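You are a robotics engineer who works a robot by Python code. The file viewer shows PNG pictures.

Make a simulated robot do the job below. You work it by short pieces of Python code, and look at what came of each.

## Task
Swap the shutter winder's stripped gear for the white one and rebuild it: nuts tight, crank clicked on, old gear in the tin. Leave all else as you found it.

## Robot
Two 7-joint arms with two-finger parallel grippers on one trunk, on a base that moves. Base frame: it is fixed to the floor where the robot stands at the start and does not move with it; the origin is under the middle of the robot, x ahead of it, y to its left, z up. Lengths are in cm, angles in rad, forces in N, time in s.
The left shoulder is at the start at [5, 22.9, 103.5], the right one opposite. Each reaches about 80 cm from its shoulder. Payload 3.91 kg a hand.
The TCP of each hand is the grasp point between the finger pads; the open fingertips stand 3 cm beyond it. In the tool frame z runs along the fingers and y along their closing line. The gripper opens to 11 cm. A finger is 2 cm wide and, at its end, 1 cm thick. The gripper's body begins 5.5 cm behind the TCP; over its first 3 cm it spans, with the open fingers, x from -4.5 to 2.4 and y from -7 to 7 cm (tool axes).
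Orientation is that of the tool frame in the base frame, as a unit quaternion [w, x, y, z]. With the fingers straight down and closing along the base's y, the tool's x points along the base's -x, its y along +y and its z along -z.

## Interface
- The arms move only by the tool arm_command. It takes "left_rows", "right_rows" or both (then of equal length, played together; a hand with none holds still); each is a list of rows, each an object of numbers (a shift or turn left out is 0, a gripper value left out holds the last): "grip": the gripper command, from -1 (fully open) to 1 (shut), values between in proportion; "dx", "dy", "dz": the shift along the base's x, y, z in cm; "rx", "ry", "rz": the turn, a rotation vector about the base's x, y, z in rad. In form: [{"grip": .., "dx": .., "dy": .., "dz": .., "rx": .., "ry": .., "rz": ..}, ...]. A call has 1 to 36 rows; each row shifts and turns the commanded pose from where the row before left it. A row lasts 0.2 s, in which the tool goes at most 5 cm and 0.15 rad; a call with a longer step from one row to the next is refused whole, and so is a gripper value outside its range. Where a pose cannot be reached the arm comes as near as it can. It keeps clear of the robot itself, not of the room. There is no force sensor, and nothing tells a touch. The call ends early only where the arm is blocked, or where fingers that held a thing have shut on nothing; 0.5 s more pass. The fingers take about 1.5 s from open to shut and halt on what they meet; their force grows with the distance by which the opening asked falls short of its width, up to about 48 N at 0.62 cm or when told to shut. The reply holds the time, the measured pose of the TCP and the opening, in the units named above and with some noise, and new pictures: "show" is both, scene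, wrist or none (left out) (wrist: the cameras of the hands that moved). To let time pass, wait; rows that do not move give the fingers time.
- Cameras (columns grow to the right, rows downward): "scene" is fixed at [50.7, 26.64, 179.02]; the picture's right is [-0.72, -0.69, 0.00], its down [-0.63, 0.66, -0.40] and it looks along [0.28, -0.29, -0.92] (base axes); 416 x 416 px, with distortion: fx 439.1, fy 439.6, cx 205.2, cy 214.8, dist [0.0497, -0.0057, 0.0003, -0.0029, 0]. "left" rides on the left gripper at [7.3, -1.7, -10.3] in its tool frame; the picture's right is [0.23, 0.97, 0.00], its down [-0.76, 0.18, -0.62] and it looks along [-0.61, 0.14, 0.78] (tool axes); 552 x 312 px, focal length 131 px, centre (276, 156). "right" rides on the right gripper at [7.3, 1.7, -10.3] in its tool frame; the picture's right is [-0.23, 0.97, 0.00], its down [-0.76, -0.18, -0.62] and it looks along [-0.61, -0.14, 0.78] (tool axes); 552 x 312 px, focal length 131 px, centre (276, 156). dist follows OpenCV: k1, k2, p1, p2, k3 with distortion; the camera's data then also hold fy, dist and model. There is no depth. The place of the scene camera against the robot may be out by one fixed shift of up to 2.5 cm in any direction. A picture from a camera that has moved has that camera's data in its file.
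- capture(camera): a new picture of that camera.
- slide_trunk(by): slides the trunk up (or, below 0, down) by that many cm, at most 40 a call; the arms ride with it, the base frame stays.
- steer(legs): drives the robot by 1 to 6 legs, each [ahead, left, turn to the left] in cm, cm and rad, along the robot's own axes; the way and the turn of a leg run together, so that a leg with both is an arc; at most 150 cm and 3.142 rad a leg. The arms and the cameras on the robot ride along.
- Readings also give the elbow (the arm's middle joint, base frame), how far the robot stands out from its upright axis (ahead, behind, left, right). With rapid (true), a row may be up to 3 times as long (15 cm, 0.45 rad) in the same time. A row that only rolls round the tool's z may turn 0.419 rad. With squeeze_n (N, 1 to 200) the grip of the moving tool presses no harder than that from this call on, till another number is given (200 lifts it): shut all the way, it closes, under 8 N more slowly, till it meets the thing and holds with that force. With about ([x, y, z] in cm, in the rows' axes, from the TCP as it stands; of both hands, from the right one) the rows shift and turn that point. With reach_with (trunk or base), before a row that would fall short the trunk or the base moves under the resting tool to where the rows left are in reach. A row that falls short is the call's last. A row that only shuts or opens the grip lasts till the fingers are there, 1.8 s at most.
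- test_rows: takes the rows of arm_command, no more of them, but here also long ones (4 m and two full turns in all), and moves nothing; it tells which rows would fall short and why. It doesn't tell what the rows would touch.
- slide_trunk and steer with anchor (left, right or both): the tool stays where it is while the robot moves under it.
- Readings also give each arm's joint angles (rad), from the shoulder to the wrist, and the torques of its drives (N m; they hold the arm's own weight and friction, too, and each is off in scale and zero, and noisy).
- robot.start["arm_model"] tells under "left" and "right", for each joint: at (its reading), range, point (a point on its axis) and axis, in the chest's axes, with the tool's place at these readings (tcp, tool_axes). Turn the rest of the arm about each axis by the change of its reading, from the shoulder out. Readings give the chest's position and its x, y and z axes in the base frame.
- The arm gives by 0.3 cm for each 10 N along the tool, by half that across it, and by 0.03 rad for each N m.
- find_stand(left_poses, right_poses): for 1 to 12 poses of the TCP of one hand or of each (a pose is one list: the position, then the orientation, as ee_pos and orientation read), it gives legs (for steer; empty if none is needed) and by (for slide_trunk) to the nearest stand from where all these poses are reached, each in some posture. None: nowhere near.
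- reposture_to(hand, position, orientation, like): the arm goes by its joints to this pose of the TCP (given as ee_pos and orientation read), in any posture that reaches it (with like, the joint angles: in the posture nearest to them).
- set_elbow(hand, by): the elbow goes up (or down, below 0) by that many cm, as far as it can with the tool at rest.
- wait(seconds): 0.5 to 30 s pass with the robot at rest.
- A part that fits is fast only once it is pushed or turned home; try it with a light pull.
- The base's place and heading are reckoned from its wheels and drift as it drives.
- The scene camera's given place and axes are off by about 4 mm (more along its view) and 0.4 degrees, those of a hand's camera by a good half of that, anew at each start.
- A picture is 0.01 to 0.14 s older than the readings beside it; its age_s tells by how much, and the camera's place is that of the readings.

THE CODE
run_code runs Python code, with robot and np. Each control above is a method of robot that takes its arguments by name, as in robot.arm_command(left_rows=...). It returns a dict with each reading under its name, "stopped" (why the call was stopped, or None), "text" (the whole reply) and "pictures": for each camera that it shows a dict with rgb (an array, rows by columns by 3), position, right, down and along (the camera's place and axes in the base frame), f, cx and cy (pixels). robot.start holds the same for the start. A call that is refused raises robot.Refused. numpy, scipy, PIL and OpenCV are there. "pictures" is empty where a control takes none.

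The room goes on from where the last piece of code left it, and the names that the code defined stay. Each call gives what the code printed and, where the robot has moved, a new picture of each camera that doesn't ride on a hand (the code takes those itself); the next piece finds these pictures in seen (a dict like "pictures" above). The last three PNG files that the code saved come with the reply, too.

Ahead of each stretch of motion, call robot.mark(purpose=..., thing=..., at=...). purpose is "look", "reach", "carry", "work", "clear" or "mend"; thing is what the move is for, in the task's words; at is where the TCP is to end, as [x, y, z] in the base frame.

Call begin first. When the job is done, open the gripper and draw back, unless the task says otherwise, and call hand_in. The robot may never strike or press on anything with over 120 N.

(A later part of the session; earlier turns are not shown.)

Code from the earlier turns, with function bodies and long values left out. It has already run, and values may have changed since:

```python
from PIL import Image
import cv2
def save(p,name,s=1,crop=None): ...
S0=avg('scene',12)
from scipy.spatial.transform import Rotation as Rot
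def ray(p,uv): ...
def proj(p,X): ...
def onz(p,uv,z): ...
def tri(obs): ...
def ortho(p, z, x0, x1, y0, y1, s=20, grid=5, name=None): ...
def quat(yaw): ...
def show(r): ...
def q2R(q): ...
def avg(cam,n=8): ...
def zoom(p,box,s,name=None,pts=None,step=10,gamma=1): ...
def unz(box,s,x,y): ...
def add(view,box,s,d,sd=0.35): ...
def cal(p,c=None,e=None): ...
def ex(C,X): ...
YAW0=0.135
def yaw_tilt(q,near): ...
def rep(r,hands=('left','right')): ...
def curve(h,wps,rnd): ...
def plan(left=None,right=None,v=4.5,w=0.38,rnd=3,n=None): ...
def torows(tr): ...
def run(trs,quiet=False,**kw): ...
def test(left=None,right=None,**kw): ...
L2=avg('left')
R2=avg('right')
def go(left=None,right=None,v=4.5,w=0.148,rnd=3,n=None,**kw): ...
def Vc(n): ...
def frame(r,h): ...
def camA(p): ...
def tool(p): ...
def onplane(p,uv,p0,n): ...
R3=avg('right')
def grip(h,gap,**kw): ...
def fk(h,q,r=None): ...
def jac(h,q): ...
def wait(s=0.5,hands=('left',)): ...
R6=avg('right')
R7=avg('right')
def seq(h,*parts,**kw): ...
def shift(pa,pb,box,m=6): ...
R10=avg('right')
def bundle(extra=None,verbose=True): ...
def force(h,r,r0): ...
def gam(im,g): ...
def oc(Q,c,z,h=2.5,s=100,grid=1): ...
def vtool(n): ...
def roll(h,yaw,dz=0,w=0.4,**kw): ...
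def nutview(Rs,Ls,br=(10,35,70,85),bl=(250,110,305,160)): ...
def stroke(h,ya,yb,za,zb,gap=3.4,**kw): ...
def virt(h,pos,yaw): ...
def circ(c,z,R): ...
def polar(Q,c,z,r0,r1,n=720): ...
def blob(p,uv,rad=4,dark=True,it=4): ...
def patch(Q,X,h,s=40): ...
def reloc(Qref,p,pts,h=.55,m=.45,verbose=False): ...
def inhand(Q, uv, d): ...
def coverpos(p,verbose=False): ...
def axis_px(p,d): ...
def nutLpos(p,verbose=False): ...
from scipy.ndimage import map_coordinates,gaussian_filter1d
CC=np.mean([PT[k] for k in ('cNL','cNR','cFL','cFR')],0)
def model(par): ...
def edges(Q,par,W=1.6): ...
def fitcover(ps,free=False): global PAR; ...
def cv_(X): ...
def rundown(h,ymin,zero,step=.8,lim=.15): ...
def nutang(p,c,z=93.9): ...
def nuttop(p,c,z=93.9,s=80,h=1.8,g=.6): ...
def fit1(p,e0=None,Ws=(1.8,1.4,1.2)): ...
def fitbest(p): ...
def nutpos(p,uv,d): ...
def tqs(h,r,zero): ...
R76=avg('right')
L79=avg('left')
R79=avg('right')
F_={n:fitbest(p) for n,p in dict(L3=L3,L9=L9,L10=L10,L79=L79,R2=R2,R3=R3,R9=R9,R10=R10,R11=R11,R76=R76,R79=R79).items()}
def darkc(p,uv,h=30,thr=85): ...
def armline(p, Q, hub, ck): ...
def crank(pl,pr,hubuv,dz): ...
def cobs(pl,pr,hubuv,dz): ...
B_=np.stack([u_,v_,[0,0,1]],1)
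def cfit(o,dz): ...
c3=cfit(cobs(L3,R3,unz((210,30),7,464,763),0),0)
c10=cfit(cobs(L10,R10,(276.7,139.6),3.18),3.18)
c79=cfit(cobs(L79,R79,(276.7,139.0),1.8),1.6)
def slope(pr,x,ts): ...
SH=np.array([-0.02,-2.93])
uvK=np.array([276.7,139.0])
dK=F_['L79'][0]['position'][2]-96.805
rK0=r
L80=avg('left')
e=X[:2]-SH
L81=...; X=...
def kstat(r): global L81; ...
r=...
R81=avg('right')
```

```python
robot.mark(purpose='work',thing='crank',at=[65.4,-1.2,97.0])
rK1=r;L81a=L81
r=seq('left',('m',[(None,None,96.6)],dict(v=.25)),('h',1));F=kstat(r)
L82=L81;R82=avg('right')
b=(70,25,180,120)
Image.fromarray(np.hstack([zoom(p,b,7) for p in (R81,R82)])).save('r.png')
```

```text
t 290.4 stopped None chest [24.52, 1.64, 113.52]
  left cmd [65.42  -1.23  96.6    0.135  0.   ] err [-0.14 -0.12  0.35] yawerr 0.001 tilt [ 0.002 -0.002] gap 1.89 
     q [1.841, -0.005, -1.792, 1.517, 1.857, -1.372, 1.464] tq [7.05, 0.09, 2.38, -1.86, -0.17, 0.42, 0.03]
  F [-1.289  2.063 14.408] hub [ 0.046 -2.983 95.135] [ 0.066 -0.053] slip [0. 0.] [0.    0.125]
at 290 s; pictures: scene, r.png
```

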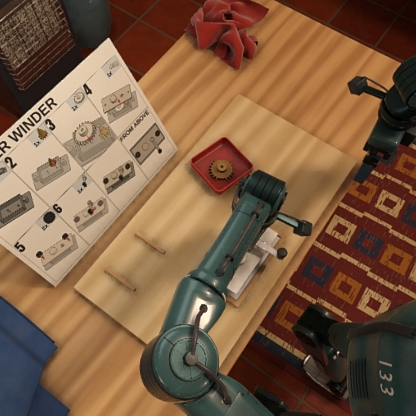

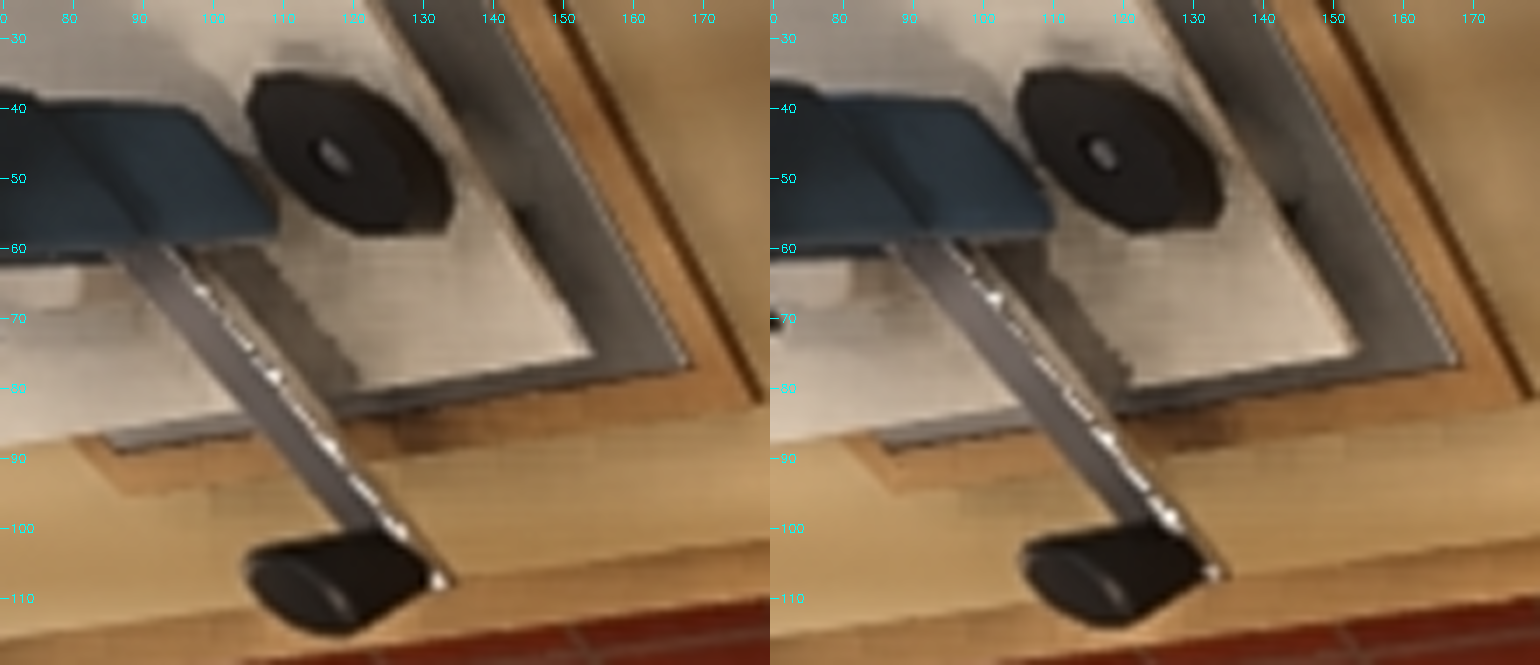

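```python
r=seq('left',('m',[(None,None,96.15)],dict(v=.25)),('h',1));F=kstat(r);L83=L81;R83=avg('right')
r=seq('left',('m',[(None,None,97.45)],dict(v=.3)),('h',1));F=kstat(r);L84=L81;R84=avg('right')
for p in (R81,R82,R83,R84): print(shift(R82,p,(100,92,140,120))[0]-shift(R82,p,(108,30,140,60))[0])
b=(70,25,180,120)
Image.fromarray(np.hstack([zoom(p,b,7) for p in (R83,R84)])).save('r.png')
```

```text
t 291.3 stopped None chest [24.35, 1.65, 113.35]
  left cmd [65.42  -1.23  96.15   0.135  0.   ] err [-0.15 -0.12  0.8 ] yawerr 0.001 tilt [-0.002 -0.006] gap 1.89 
     q [1.84, -0.003, -1.791, 1.517, 1.854, -1.37, 1.464] tq [4.85, -0.34, 0.29, -0.4, -0.15, 0.67, 0.08]
  F [-1.009  2.955 21.608] hub [ 0.045 -2.986 95.129] [ 0.065 -0.056] slip [0.    0.125] [-0.125  0.25 ]
t 292.9 stopped None chest [24.62, 1.64, 113.41]
  left cmd [65.42  -1.23  97.45   0.135  0.   ] err [-0.01  0.02 -0.28] yawerr 0.001 tilt [ 0.    -0.002] gap 1.89 
     q [1.843, -0.002, -1.784, 1.518, 1.859, -1.379, 1.464] tq [13.36, 2.32, 6.84, -2.09, 0.08, -0.1, 0.0]
  F [ 1.111 -0.716 -3.25 ] hub [ 0.056 -2.978 95.424] [ 0.076 -0.048] slip [0.    0.125] [-0.125  0.25 ]
[-0.75  0.5 ]
[0. 0.]
[0.    0.125]
[-1.875  0.375]
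at 293 s; pictures: scene, r.png
```

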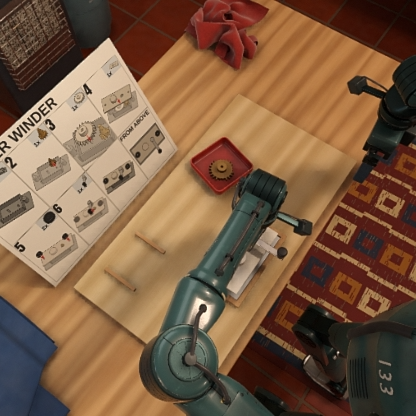

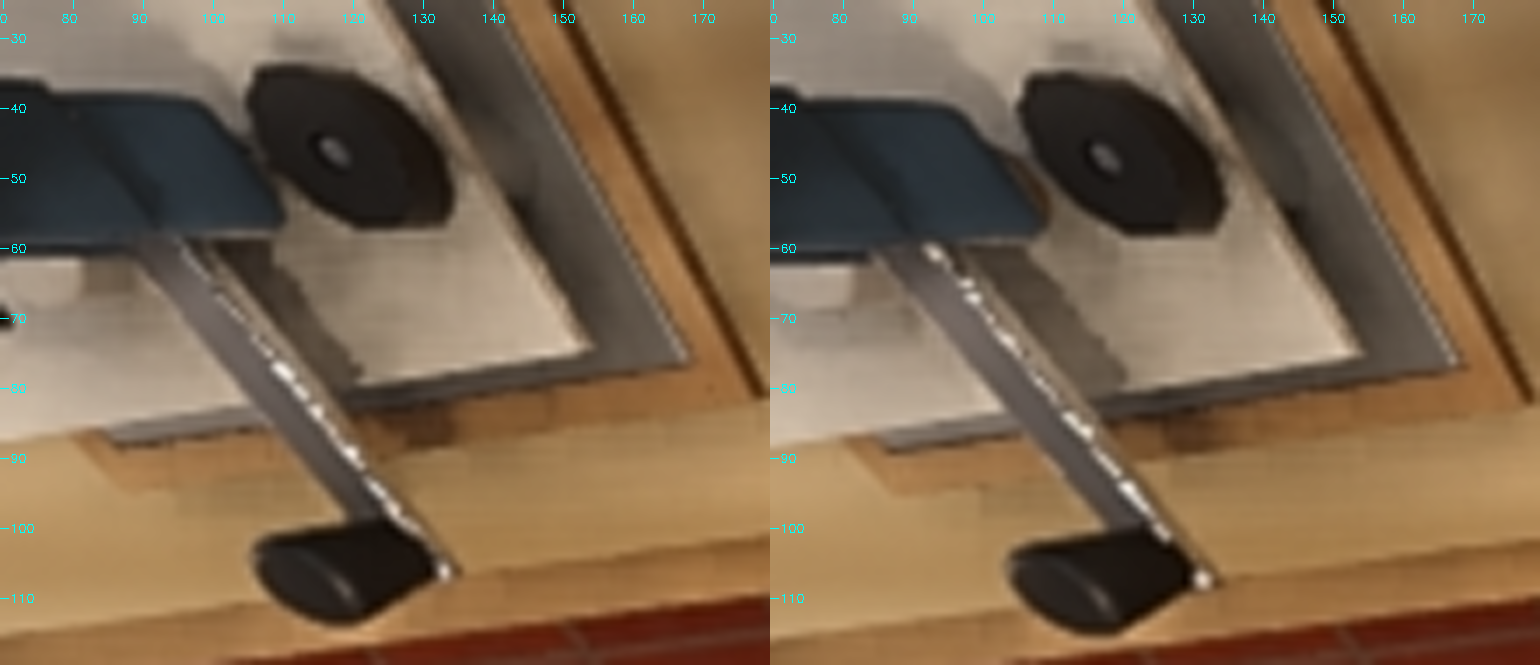

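```python
r=seq('left',('m',[(None,None,97.65)],dict(v=.12)),('h',1));F=kstat(r);L85=L81;R85=avg('right')
for p in (R84,R85): print(shift(R82,p,(100,92,140,120))[0]-shift(R82,p,(112,30,140,60))[0],shift(R82,p,(112,30,140,60))[0],shift(R82,p,(170,68,186,90))[0])
b=(88,36,118,66)
Image.fromarray(np.vstack([np.hstack([zoom(p,b,15,gamma=.7) for p in (R83,R84,R85)]),np.hstack([zoom(p,b,15,gamma=.7) for p in (R81,R6,R7)])])).save('r.png')
```

```text
t 293.9 stopped None chest [24.62, 1.64, 113.41]
  left cmd [65.42  -1.23  97.65   0.135  0.   ] err [-0.03  0.09 -0.17] yawerr 0.001 tilt [ 0.    -0.002] gap 1.89 
     q [1.847, -0.002, -1.78, 1.518, 1.861, -1.384, 1.464] tq [12.69, 2.1, 6.55, -2.57, 0.0, -0.01, 0.06]
  F [ 0.255 -0.209 -1.677] hub [ 0.045 -2.969 95.639] [ 0.065 -0.039] slip [0.    0.125] [-0.125  0.25 ]
[-1.875  0.375] [0.125 0.5  ] [0.   0.25]
[-3.    0.75] [0.    0.375] [0.    0.375]
at 294 s; pictures: scene, r.png
```

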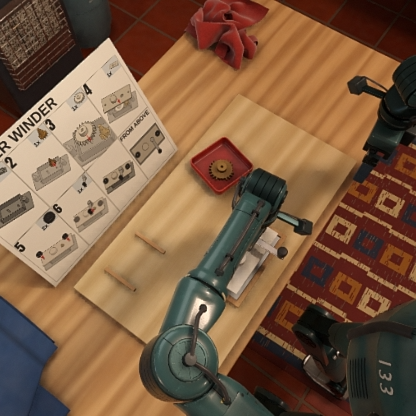

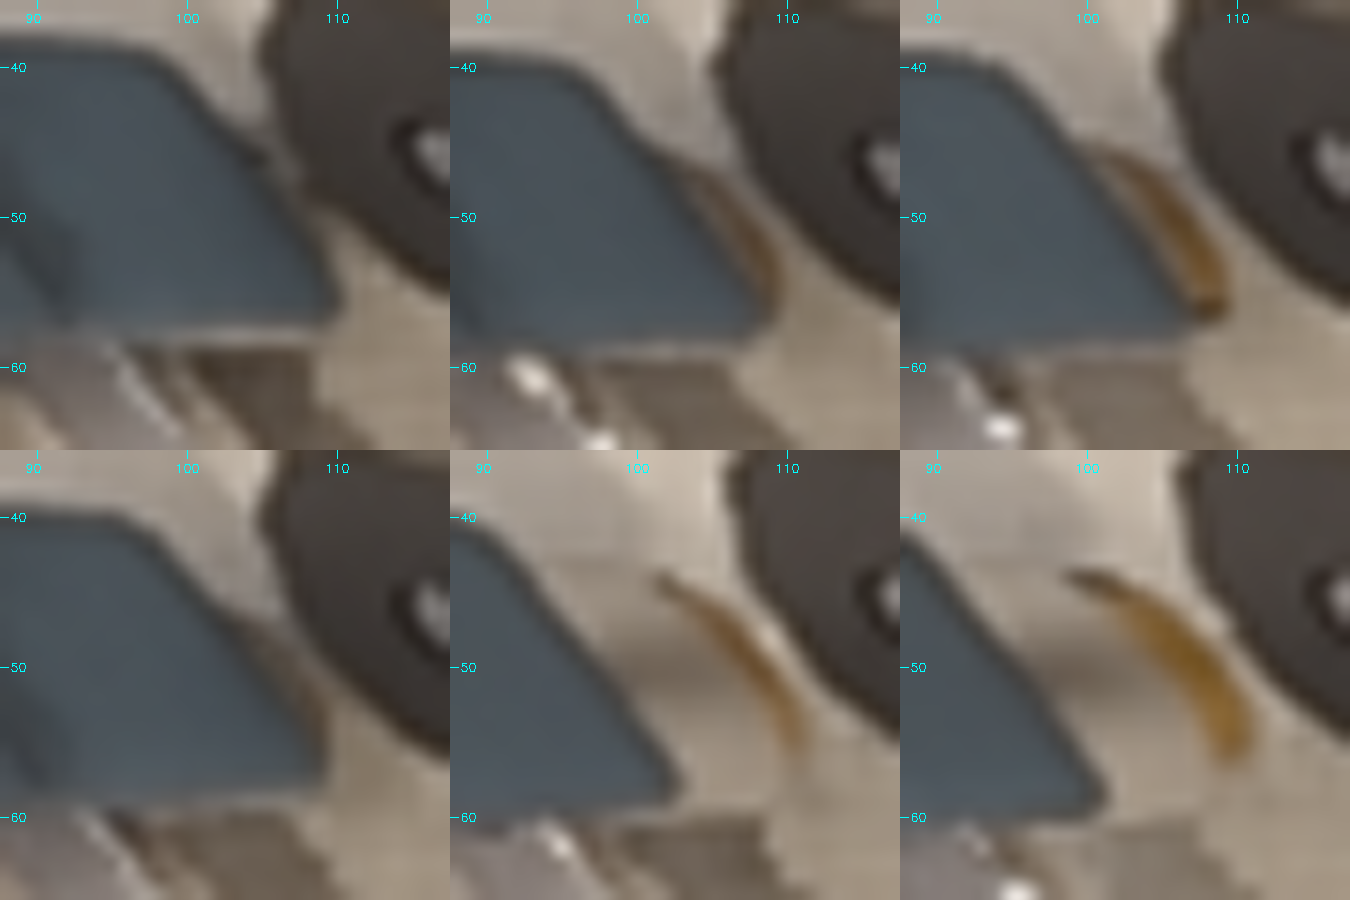

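```python
r=seq('left',('m',[(None,None,98.05)],dict(v=.12)),('h',1));F=kstat(r);L86=L81;R86=avg('right',12)
print(shift(R82,R86,(112,30,140,60))[0],shift(R82,R86,(170,68,186,90))[0])
b=(88,36,118,66)
Image.fromarray(np.hstack([zoom(p,b,17,gamma=.7) for p in (R85,R86,R79)])).save('r.png')
b=(258,108,298,148)
Image.fromarray(np.hstack([zoom(p,b,12,gamma=.7) for p in (L85,L86,L80)])).save('l.png')
```

```text
t 295.2 stopped None chest [24.62, 1.64, 113.41]
  left cmd [65.42  -1.23  98.05   0.135  0.   ] err [-0.07  0.03 -0.24] yawerr 0.001 tilt [ 0.    -0.002] gap 1.89 
     q [1.852, 0.0, -1.775, 1.518, 1.864, -1.389, 1.464] tq [12.63, 1.12, 6.37, -2.39, 0.07, 0.03, 0.04]
  F [ 0.726  0.401 -0.937] hub [ 0.048 -2.948 95.994] [ 0.068 -0.018] slip [0.    0.125] [-0.125  0.25 ]
[0.  0.5] [0.    0.375]
at 295 s; pictures: scene, r.png, l.png
```

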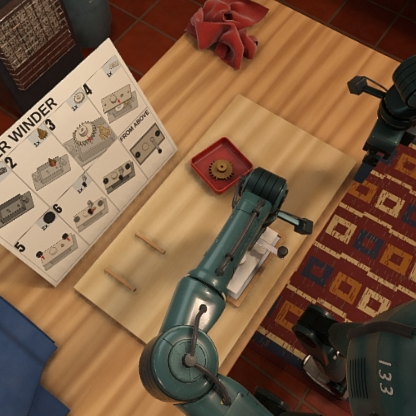

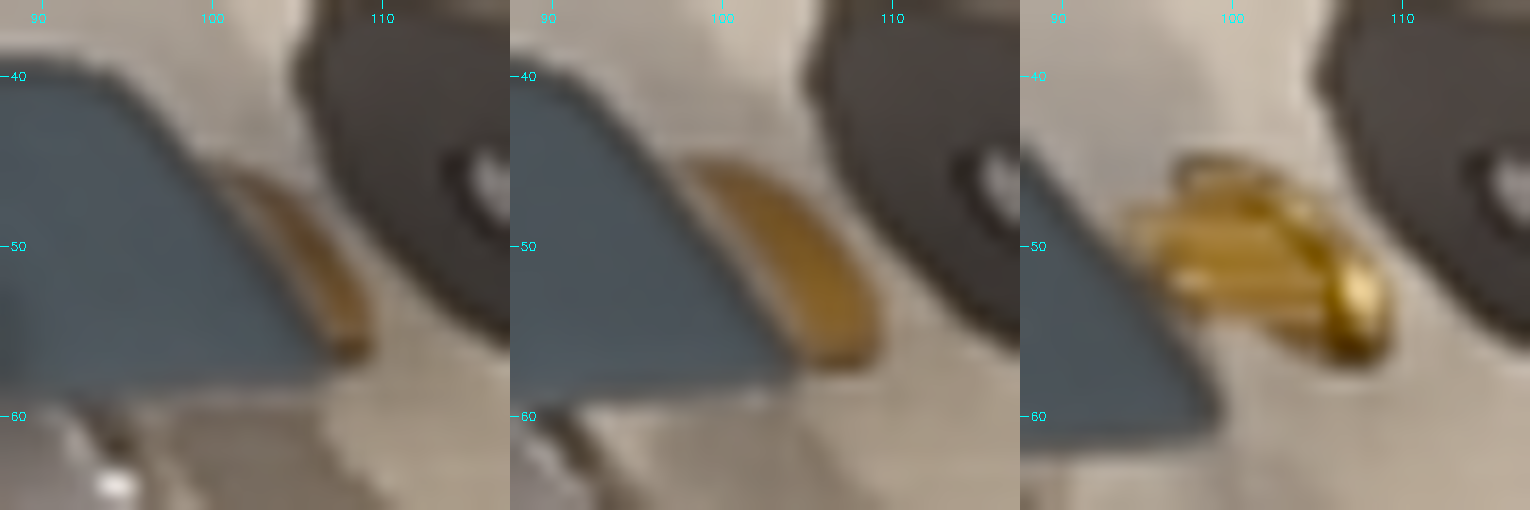

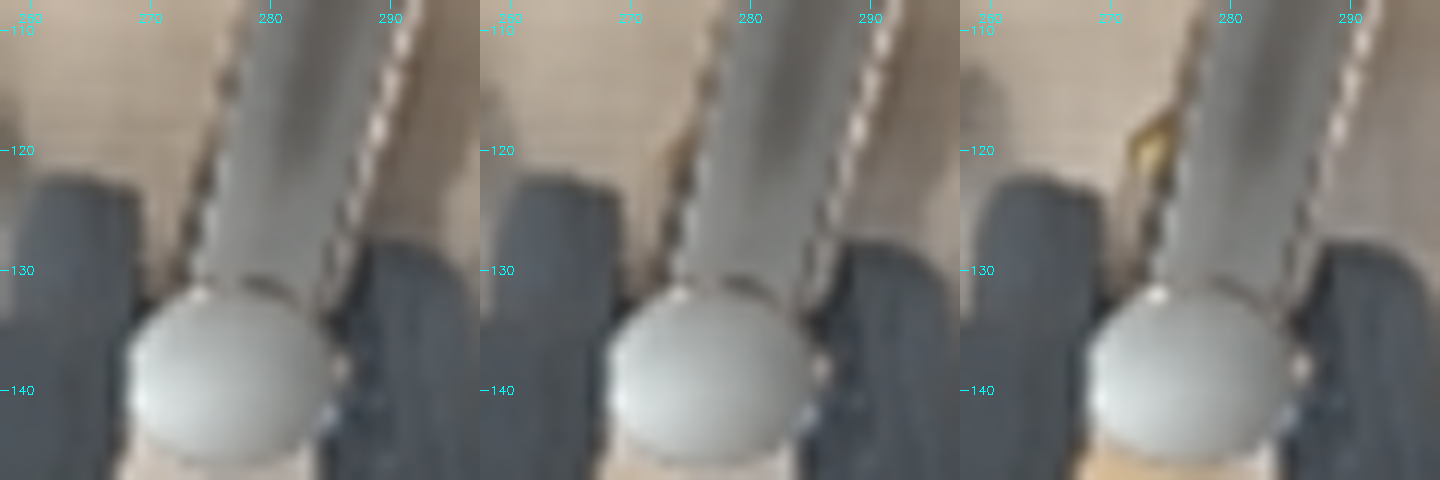

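```python
def st(p,b,s=22):
    a=p['fl'][b[1]:b[3],b[0]:b[2]];return np.clip((cv2.resize(a,None,fx=s,fy=s,interpolation=cv2.INTER_NEAREST)-10)*1.6,0,255).astype(np.uint8)
b=(94,42,112,60)
Image.fromarray(np.vstack([np.hstack([st(p,b) for p in (R81,R84,R85,R86)]),np.hstack([st(p,b) for p in (R79,R76)]+[st(p,(96,41,114,59)) for p in (R6,R7)])])).save('r.png')
```

```text
at 295 s; pictures: r.png
```

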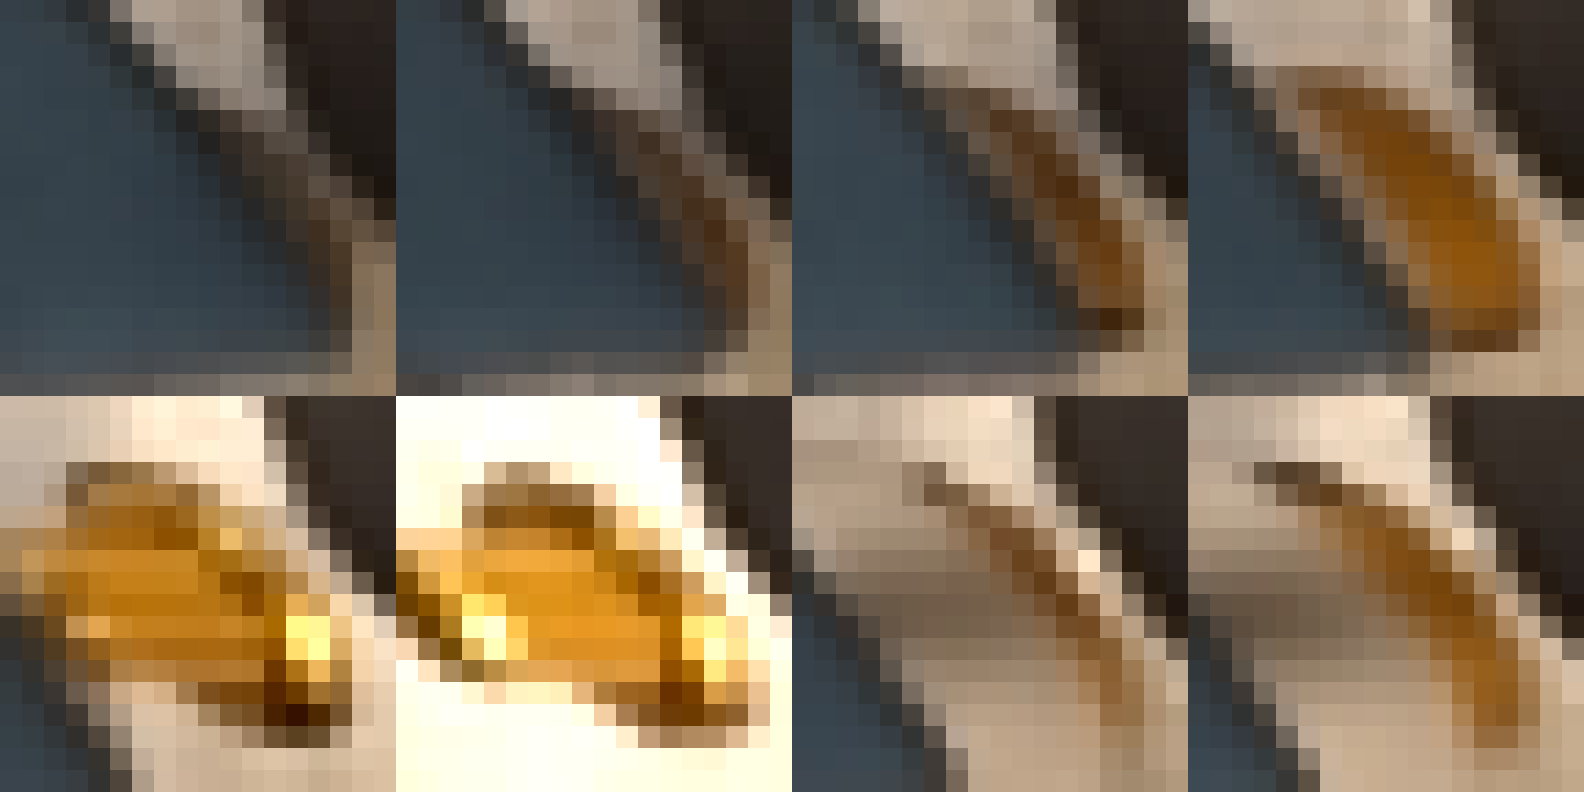

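```python
r=seq('left',('m',[(None,None,98.38)],dict(v=.1)),('h',1));F=kstat(r);L87=L81;R87=avg('right',12)
print(shift(R82,R87,(112,30,140,60))[0],shift(R82,R87,(170,68,186,90))[0])
b=(88,36,118,66)
Image.fromarray(np.hstack([zoom(p,b,17,gamma=.7) for p in (R86,R87,R79)])).save('r.png')
b=(258,108,298,148)
Image.fromarray(np.hstack([zoom(p,b,12,gamma=.7) for p in (L86,L87,L80)])).save('l.png')
```

```text
t 296.5 stopped None chest [24.62, 1.64, 113.41]
  left cmd [65.42  -1.23  98.38   0.135  0.   ] err [-0.02 -0.06 -0.27] yawerr 0.001 tilt [ 0.    -0.002] gap 1.89 
     q [1.855, 0.0, -1.77, 1.515, 1.869, -1.396, 1.461] tq [12.29, 2.48, 6.55, -2.37, 0.05, -0.06, 0.05]
  F [ 0.58  -0.535 -1.347] hub [ 0.057 -2.971 96.32 ] [ 0.077 -0.041] slip [0.    0.125] [-0.125  0.25 ]
[-0.125  0.375] [0.    0.375]
at 297 s; pictures: scene, r.png, l.png
```

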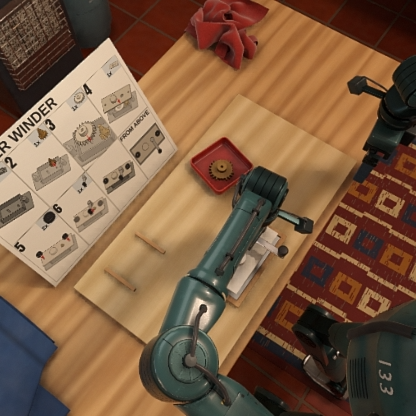

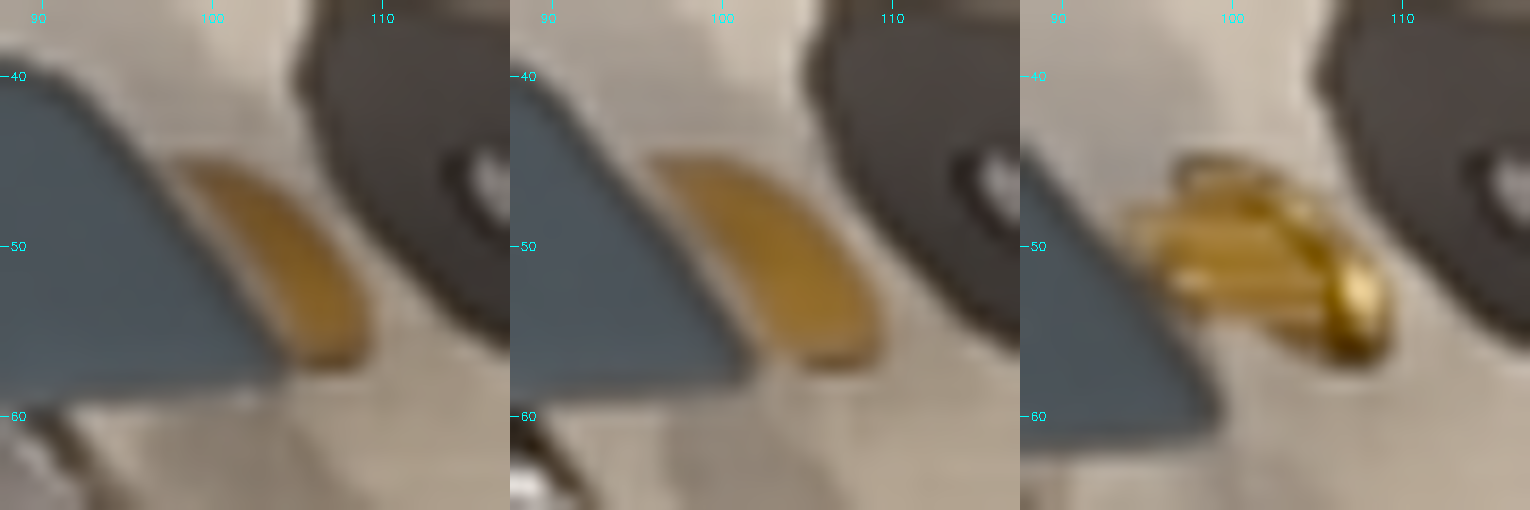

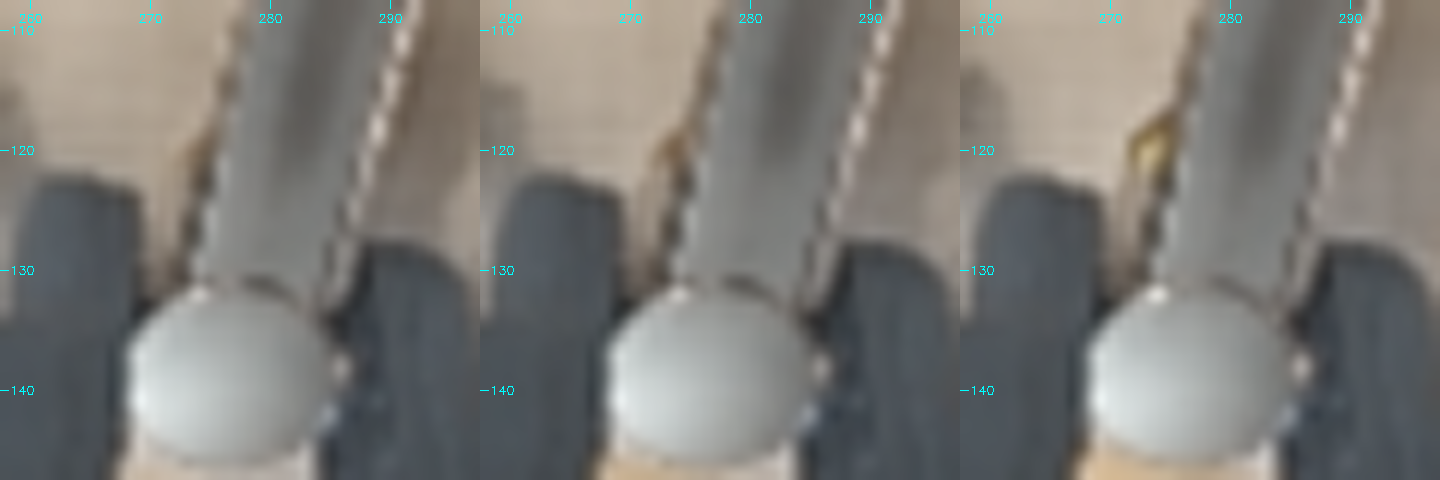

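```python
robot.mark(purpose='work',thing='crank',at=[65.38,-1.22,96.95])
for z in (97.95,97.35,96.65):
    r=go([(65.40,-1.22,z)],v=.2);F=kstat(r)
    if F[2]>3.5: break
L88=L81;R88=avg('right')
print(shift(R82,R88,(100,92,140,120))[0]-shift(R82,R88,(112,30,140,60))[0])
b=(70,25,180,120)
Image.fromarray(np.hstack([zoom(p,b,7) for p in (R82,R88)])).save('r.png')
```

```text
t 297.6 stopped None chest [24.62, 1.64, 113.41]
  left cmd [65.4   -1.22  97.95   0.135  0.   ] err [ 0.04  0.05 -0.34] yawerr 0.001 tilt [ 0.    -0.004] gap 1.89 
     q [1.85, 0.002, -1.773, 1.52, 1.862, -1.389, 1.466] tq [11.6, 2.13, 6.1, -2.19, 0.0, 0.03, 0.0]
  F [ 0.342 -0.042  0.678] hub [-0.01  -2.963 95.898] [ 0.01  -0.033] slip [0.    0.125] [-0.125  0.125]
t 298.9 stopped None chest [24.62, 1.64, 113.41]
  left cmd [65.4   -1.22  97.35   0.135  0.   ] err [ 0.08  0.03 -0.07] yawerr 0.001 tilt [ 0.    -0.002] gap 1.89 
     q [1.84, -0.002, -1.78, 1.52, 1.854, -1.382, 1.466] tq [12.31, 1.42, 6.41, -2.47, 0.05, -0.04, 0.02]
  F [ 0.645  0.035 -0.798] hub [ 0.042 -2.971 95.35 ] [ 0.062 -0.041] slip [0.    0.125] [-0.125  0.25 ]
t 300.1 stopped None chest [24.52, 1.53, 113.35]
  left cmd [65.4   -1.22  96.65   0.135  0.   ] err [-0.13  0.05  0.33] yawerr 0.001 tilt [-0.002 -0.004] gap 1.89 
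     q [1.848, -0.003, -1.798, 1.52, 1.862, -1.365, 1.464] tq [7.74, 0.1, 2.94, -1.55, -0.13, 0.4, 0.05]
  F [-0.751  2.036 12.59 ] hub [ 0.004 -2.947 95.124] [ 0.024 -0.017] slip [0.    0.125] [-0.125  0.25 ]
[0.    0.125]
at 300 s; pictures: scene, r.png
```

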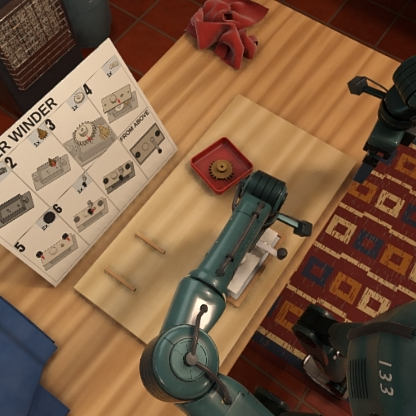

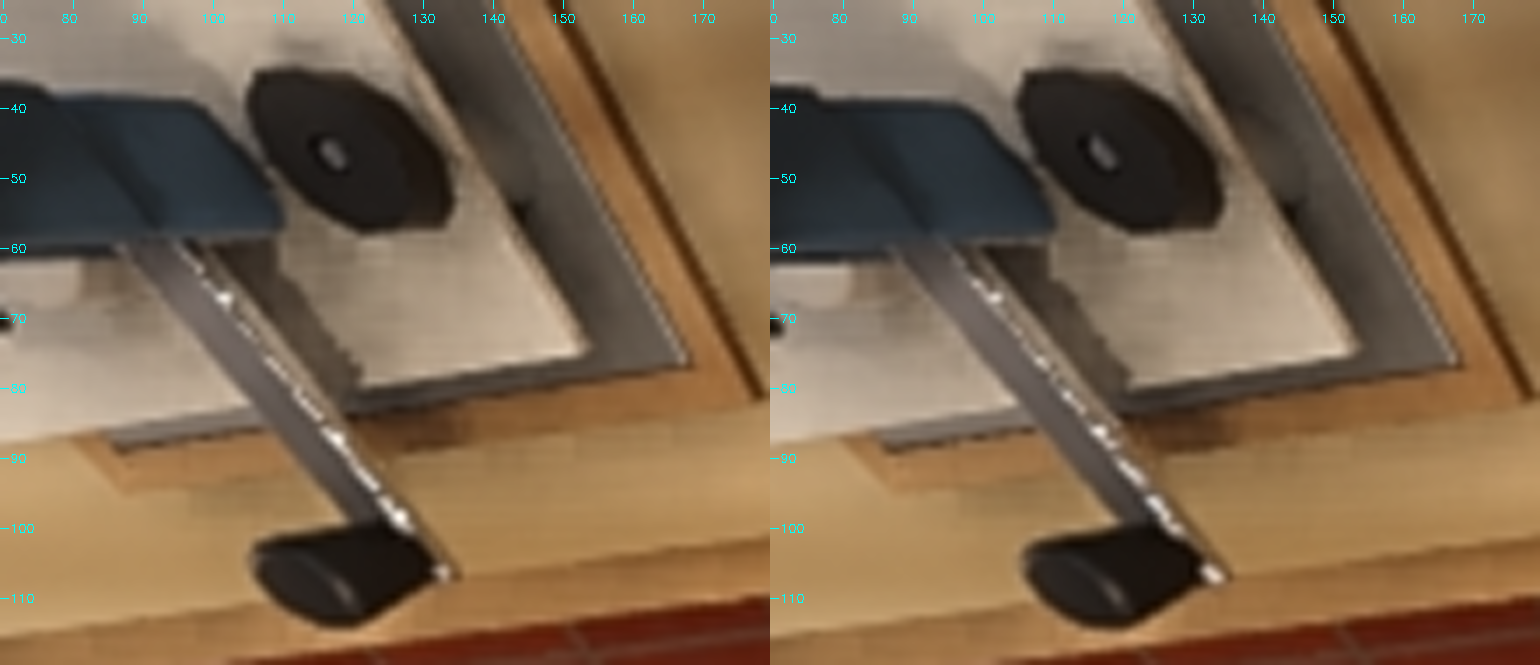

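```python
robot.mark(purpose='clear',thing='crank',at=[56,30,108])
r=seq('left',('m',[(None,None,97.2)]),('g',3.3),('h',1),('m',[(None,None,103,YAW0,4.5)],dict(v=2.5)))
L89=avg('left');R89=avg('right')
r=go([(64.5,2,105,YAW0,5.5),(56,30,108,YAW0,11)],v=4)
S90=avg('scene',10);R90=avg('right')
Image.fromarray(np.vstack([np.hstack([zoom(p,(230,38,370,150),5) for p in (L2,L89)]),np.hstack([zoom(p,(15,20,155,125),5) for p in (R2,R90)])])).save('l.png')
Image.fromarray(np.hstack([cv2.resize(p['rgb'],None,fx=1.8,fy=1.8,interpolation=cv2.INTER_CUBIC) for p in (S0,S90)])).save('s.png')
for n,b in dict(tin=(188,135,255,160),sheet=(60,60,160,200),rag=(190,10,260,70),cloth=(8,300,70,400)).items(): print(n,shift(S0,S90,b,4))
```

```text
t 302.3 stopped None chest [24.67, 1.55, 113.36]
  left cmd [ 65.4    -1.22  103.      0.135   4.5  ] err [ 0.03 -0.04 -0.15] yawerr 0.001 tilt [-0.002  0.002] gap 4.59 
     q [1.922, 0.007, -1.702, 1.482, 1.936, -1.478, 1.436] tq [11.52, 2.3, 5.9, -2.39, 0.0, 0.11, 0.06]
t 304.8 stopped None chest [24.54, 1.57, 113.45]
  left cmd [ 56.     30.    108.      0.135  11.   ] err [ 0.13  0.07 -0.08] yawerr -0.001 tilt [-0.006 -0.004] gap 10.97 
     q [2.108, 1.079, -1.705, 2.14, 1.97, -1.714, 1.075] tq [7.12, -2.88, 4.96, -2.55, -0.04, -0.09, 0.01]
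Traceback (most recent call last):
  File "code99", line 9, in <module>
    for n,b in dict(tin=(188,135,255,160),sheet=(60,60,160,200),rag=(190,10,260,70),cloth=(8,300,70,400)).items(): print(n,shift(S0,S90,b,4))
                                                                                                                           ~~~~~^^^^^^^^^^^^
  File "code20", line 6, in shift
    c=cv2.matchTemplate(B,A,cv2.TM_CCOEFF_NORMED);_,mx,_,loc=cv2.minMaxLoc(c)
cv2.error: OpenCV(4.12.0) /io/opencv/modules/imgproc/src/templmatch.cpp:1168: error: (-215:Assertion failed) (depth == CV_8U || depth == CV_32F) && type == _templ.type() && _img.dims() <= 2 in function 'matchTemplate'
at 305 s; pictures: scene, l.png, s.png
```

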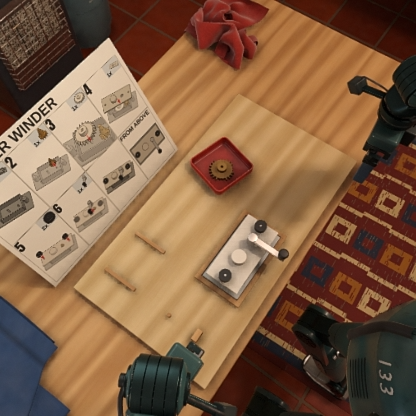

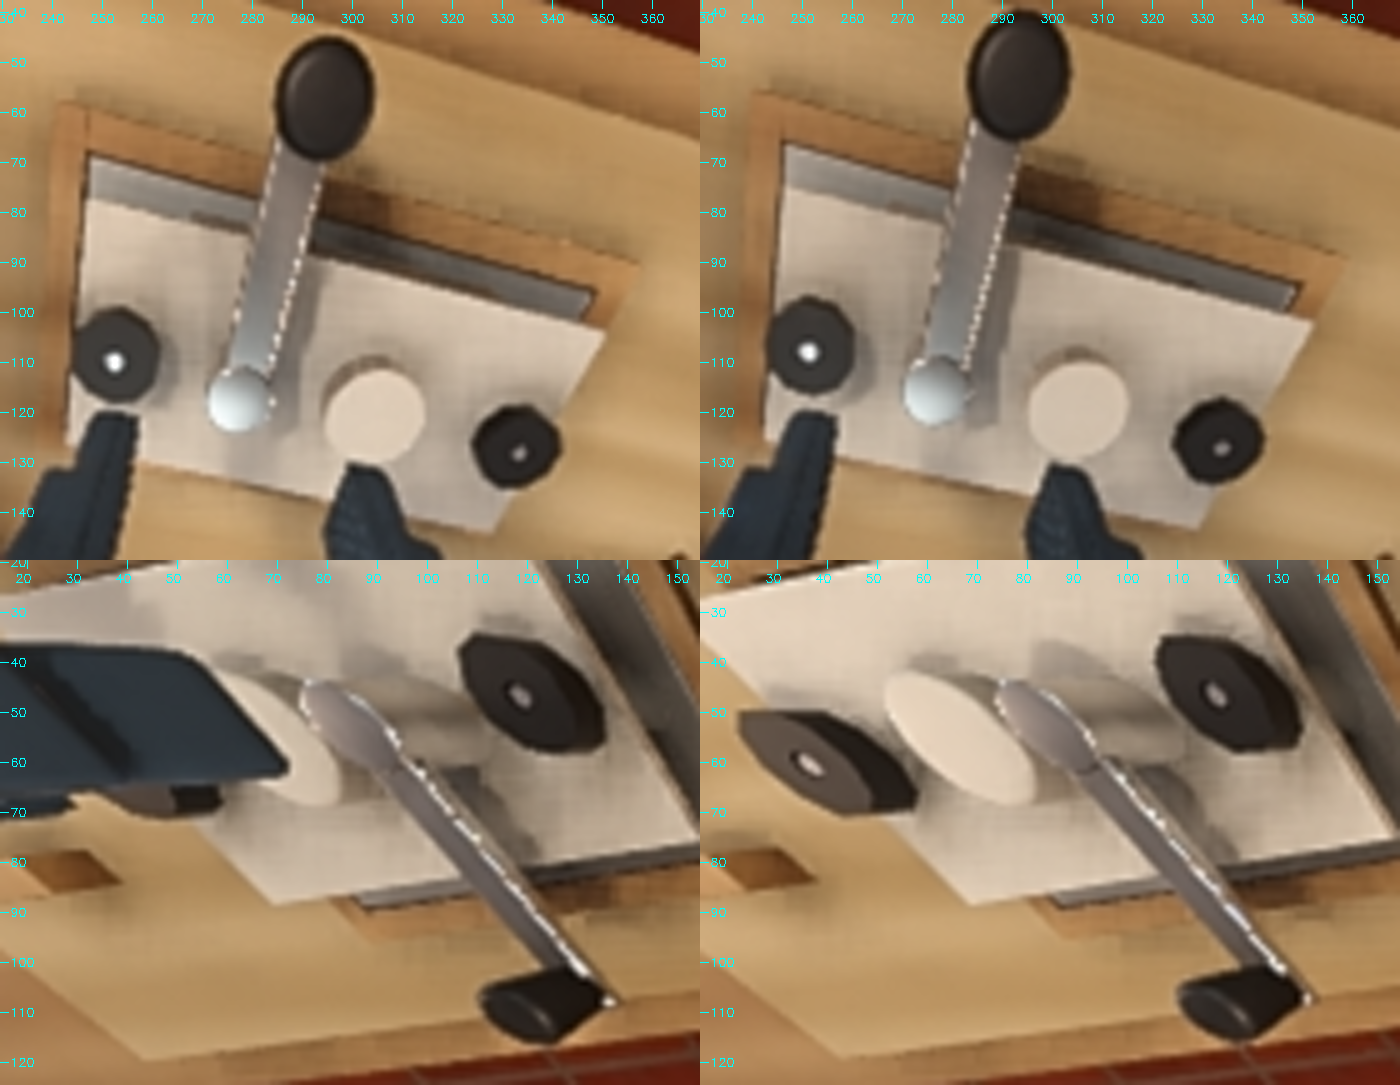

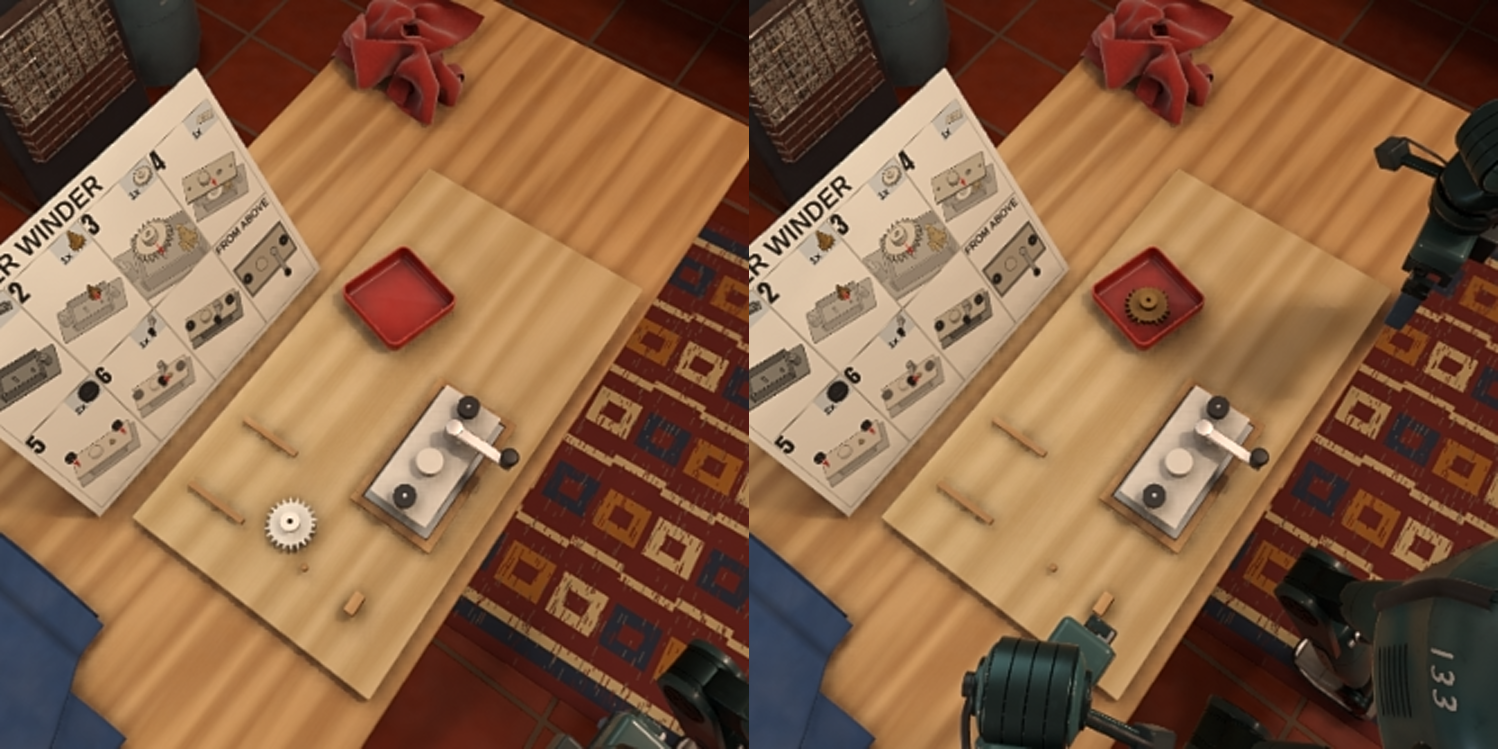

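Request:
hand_in()

```text
Handed in.
```

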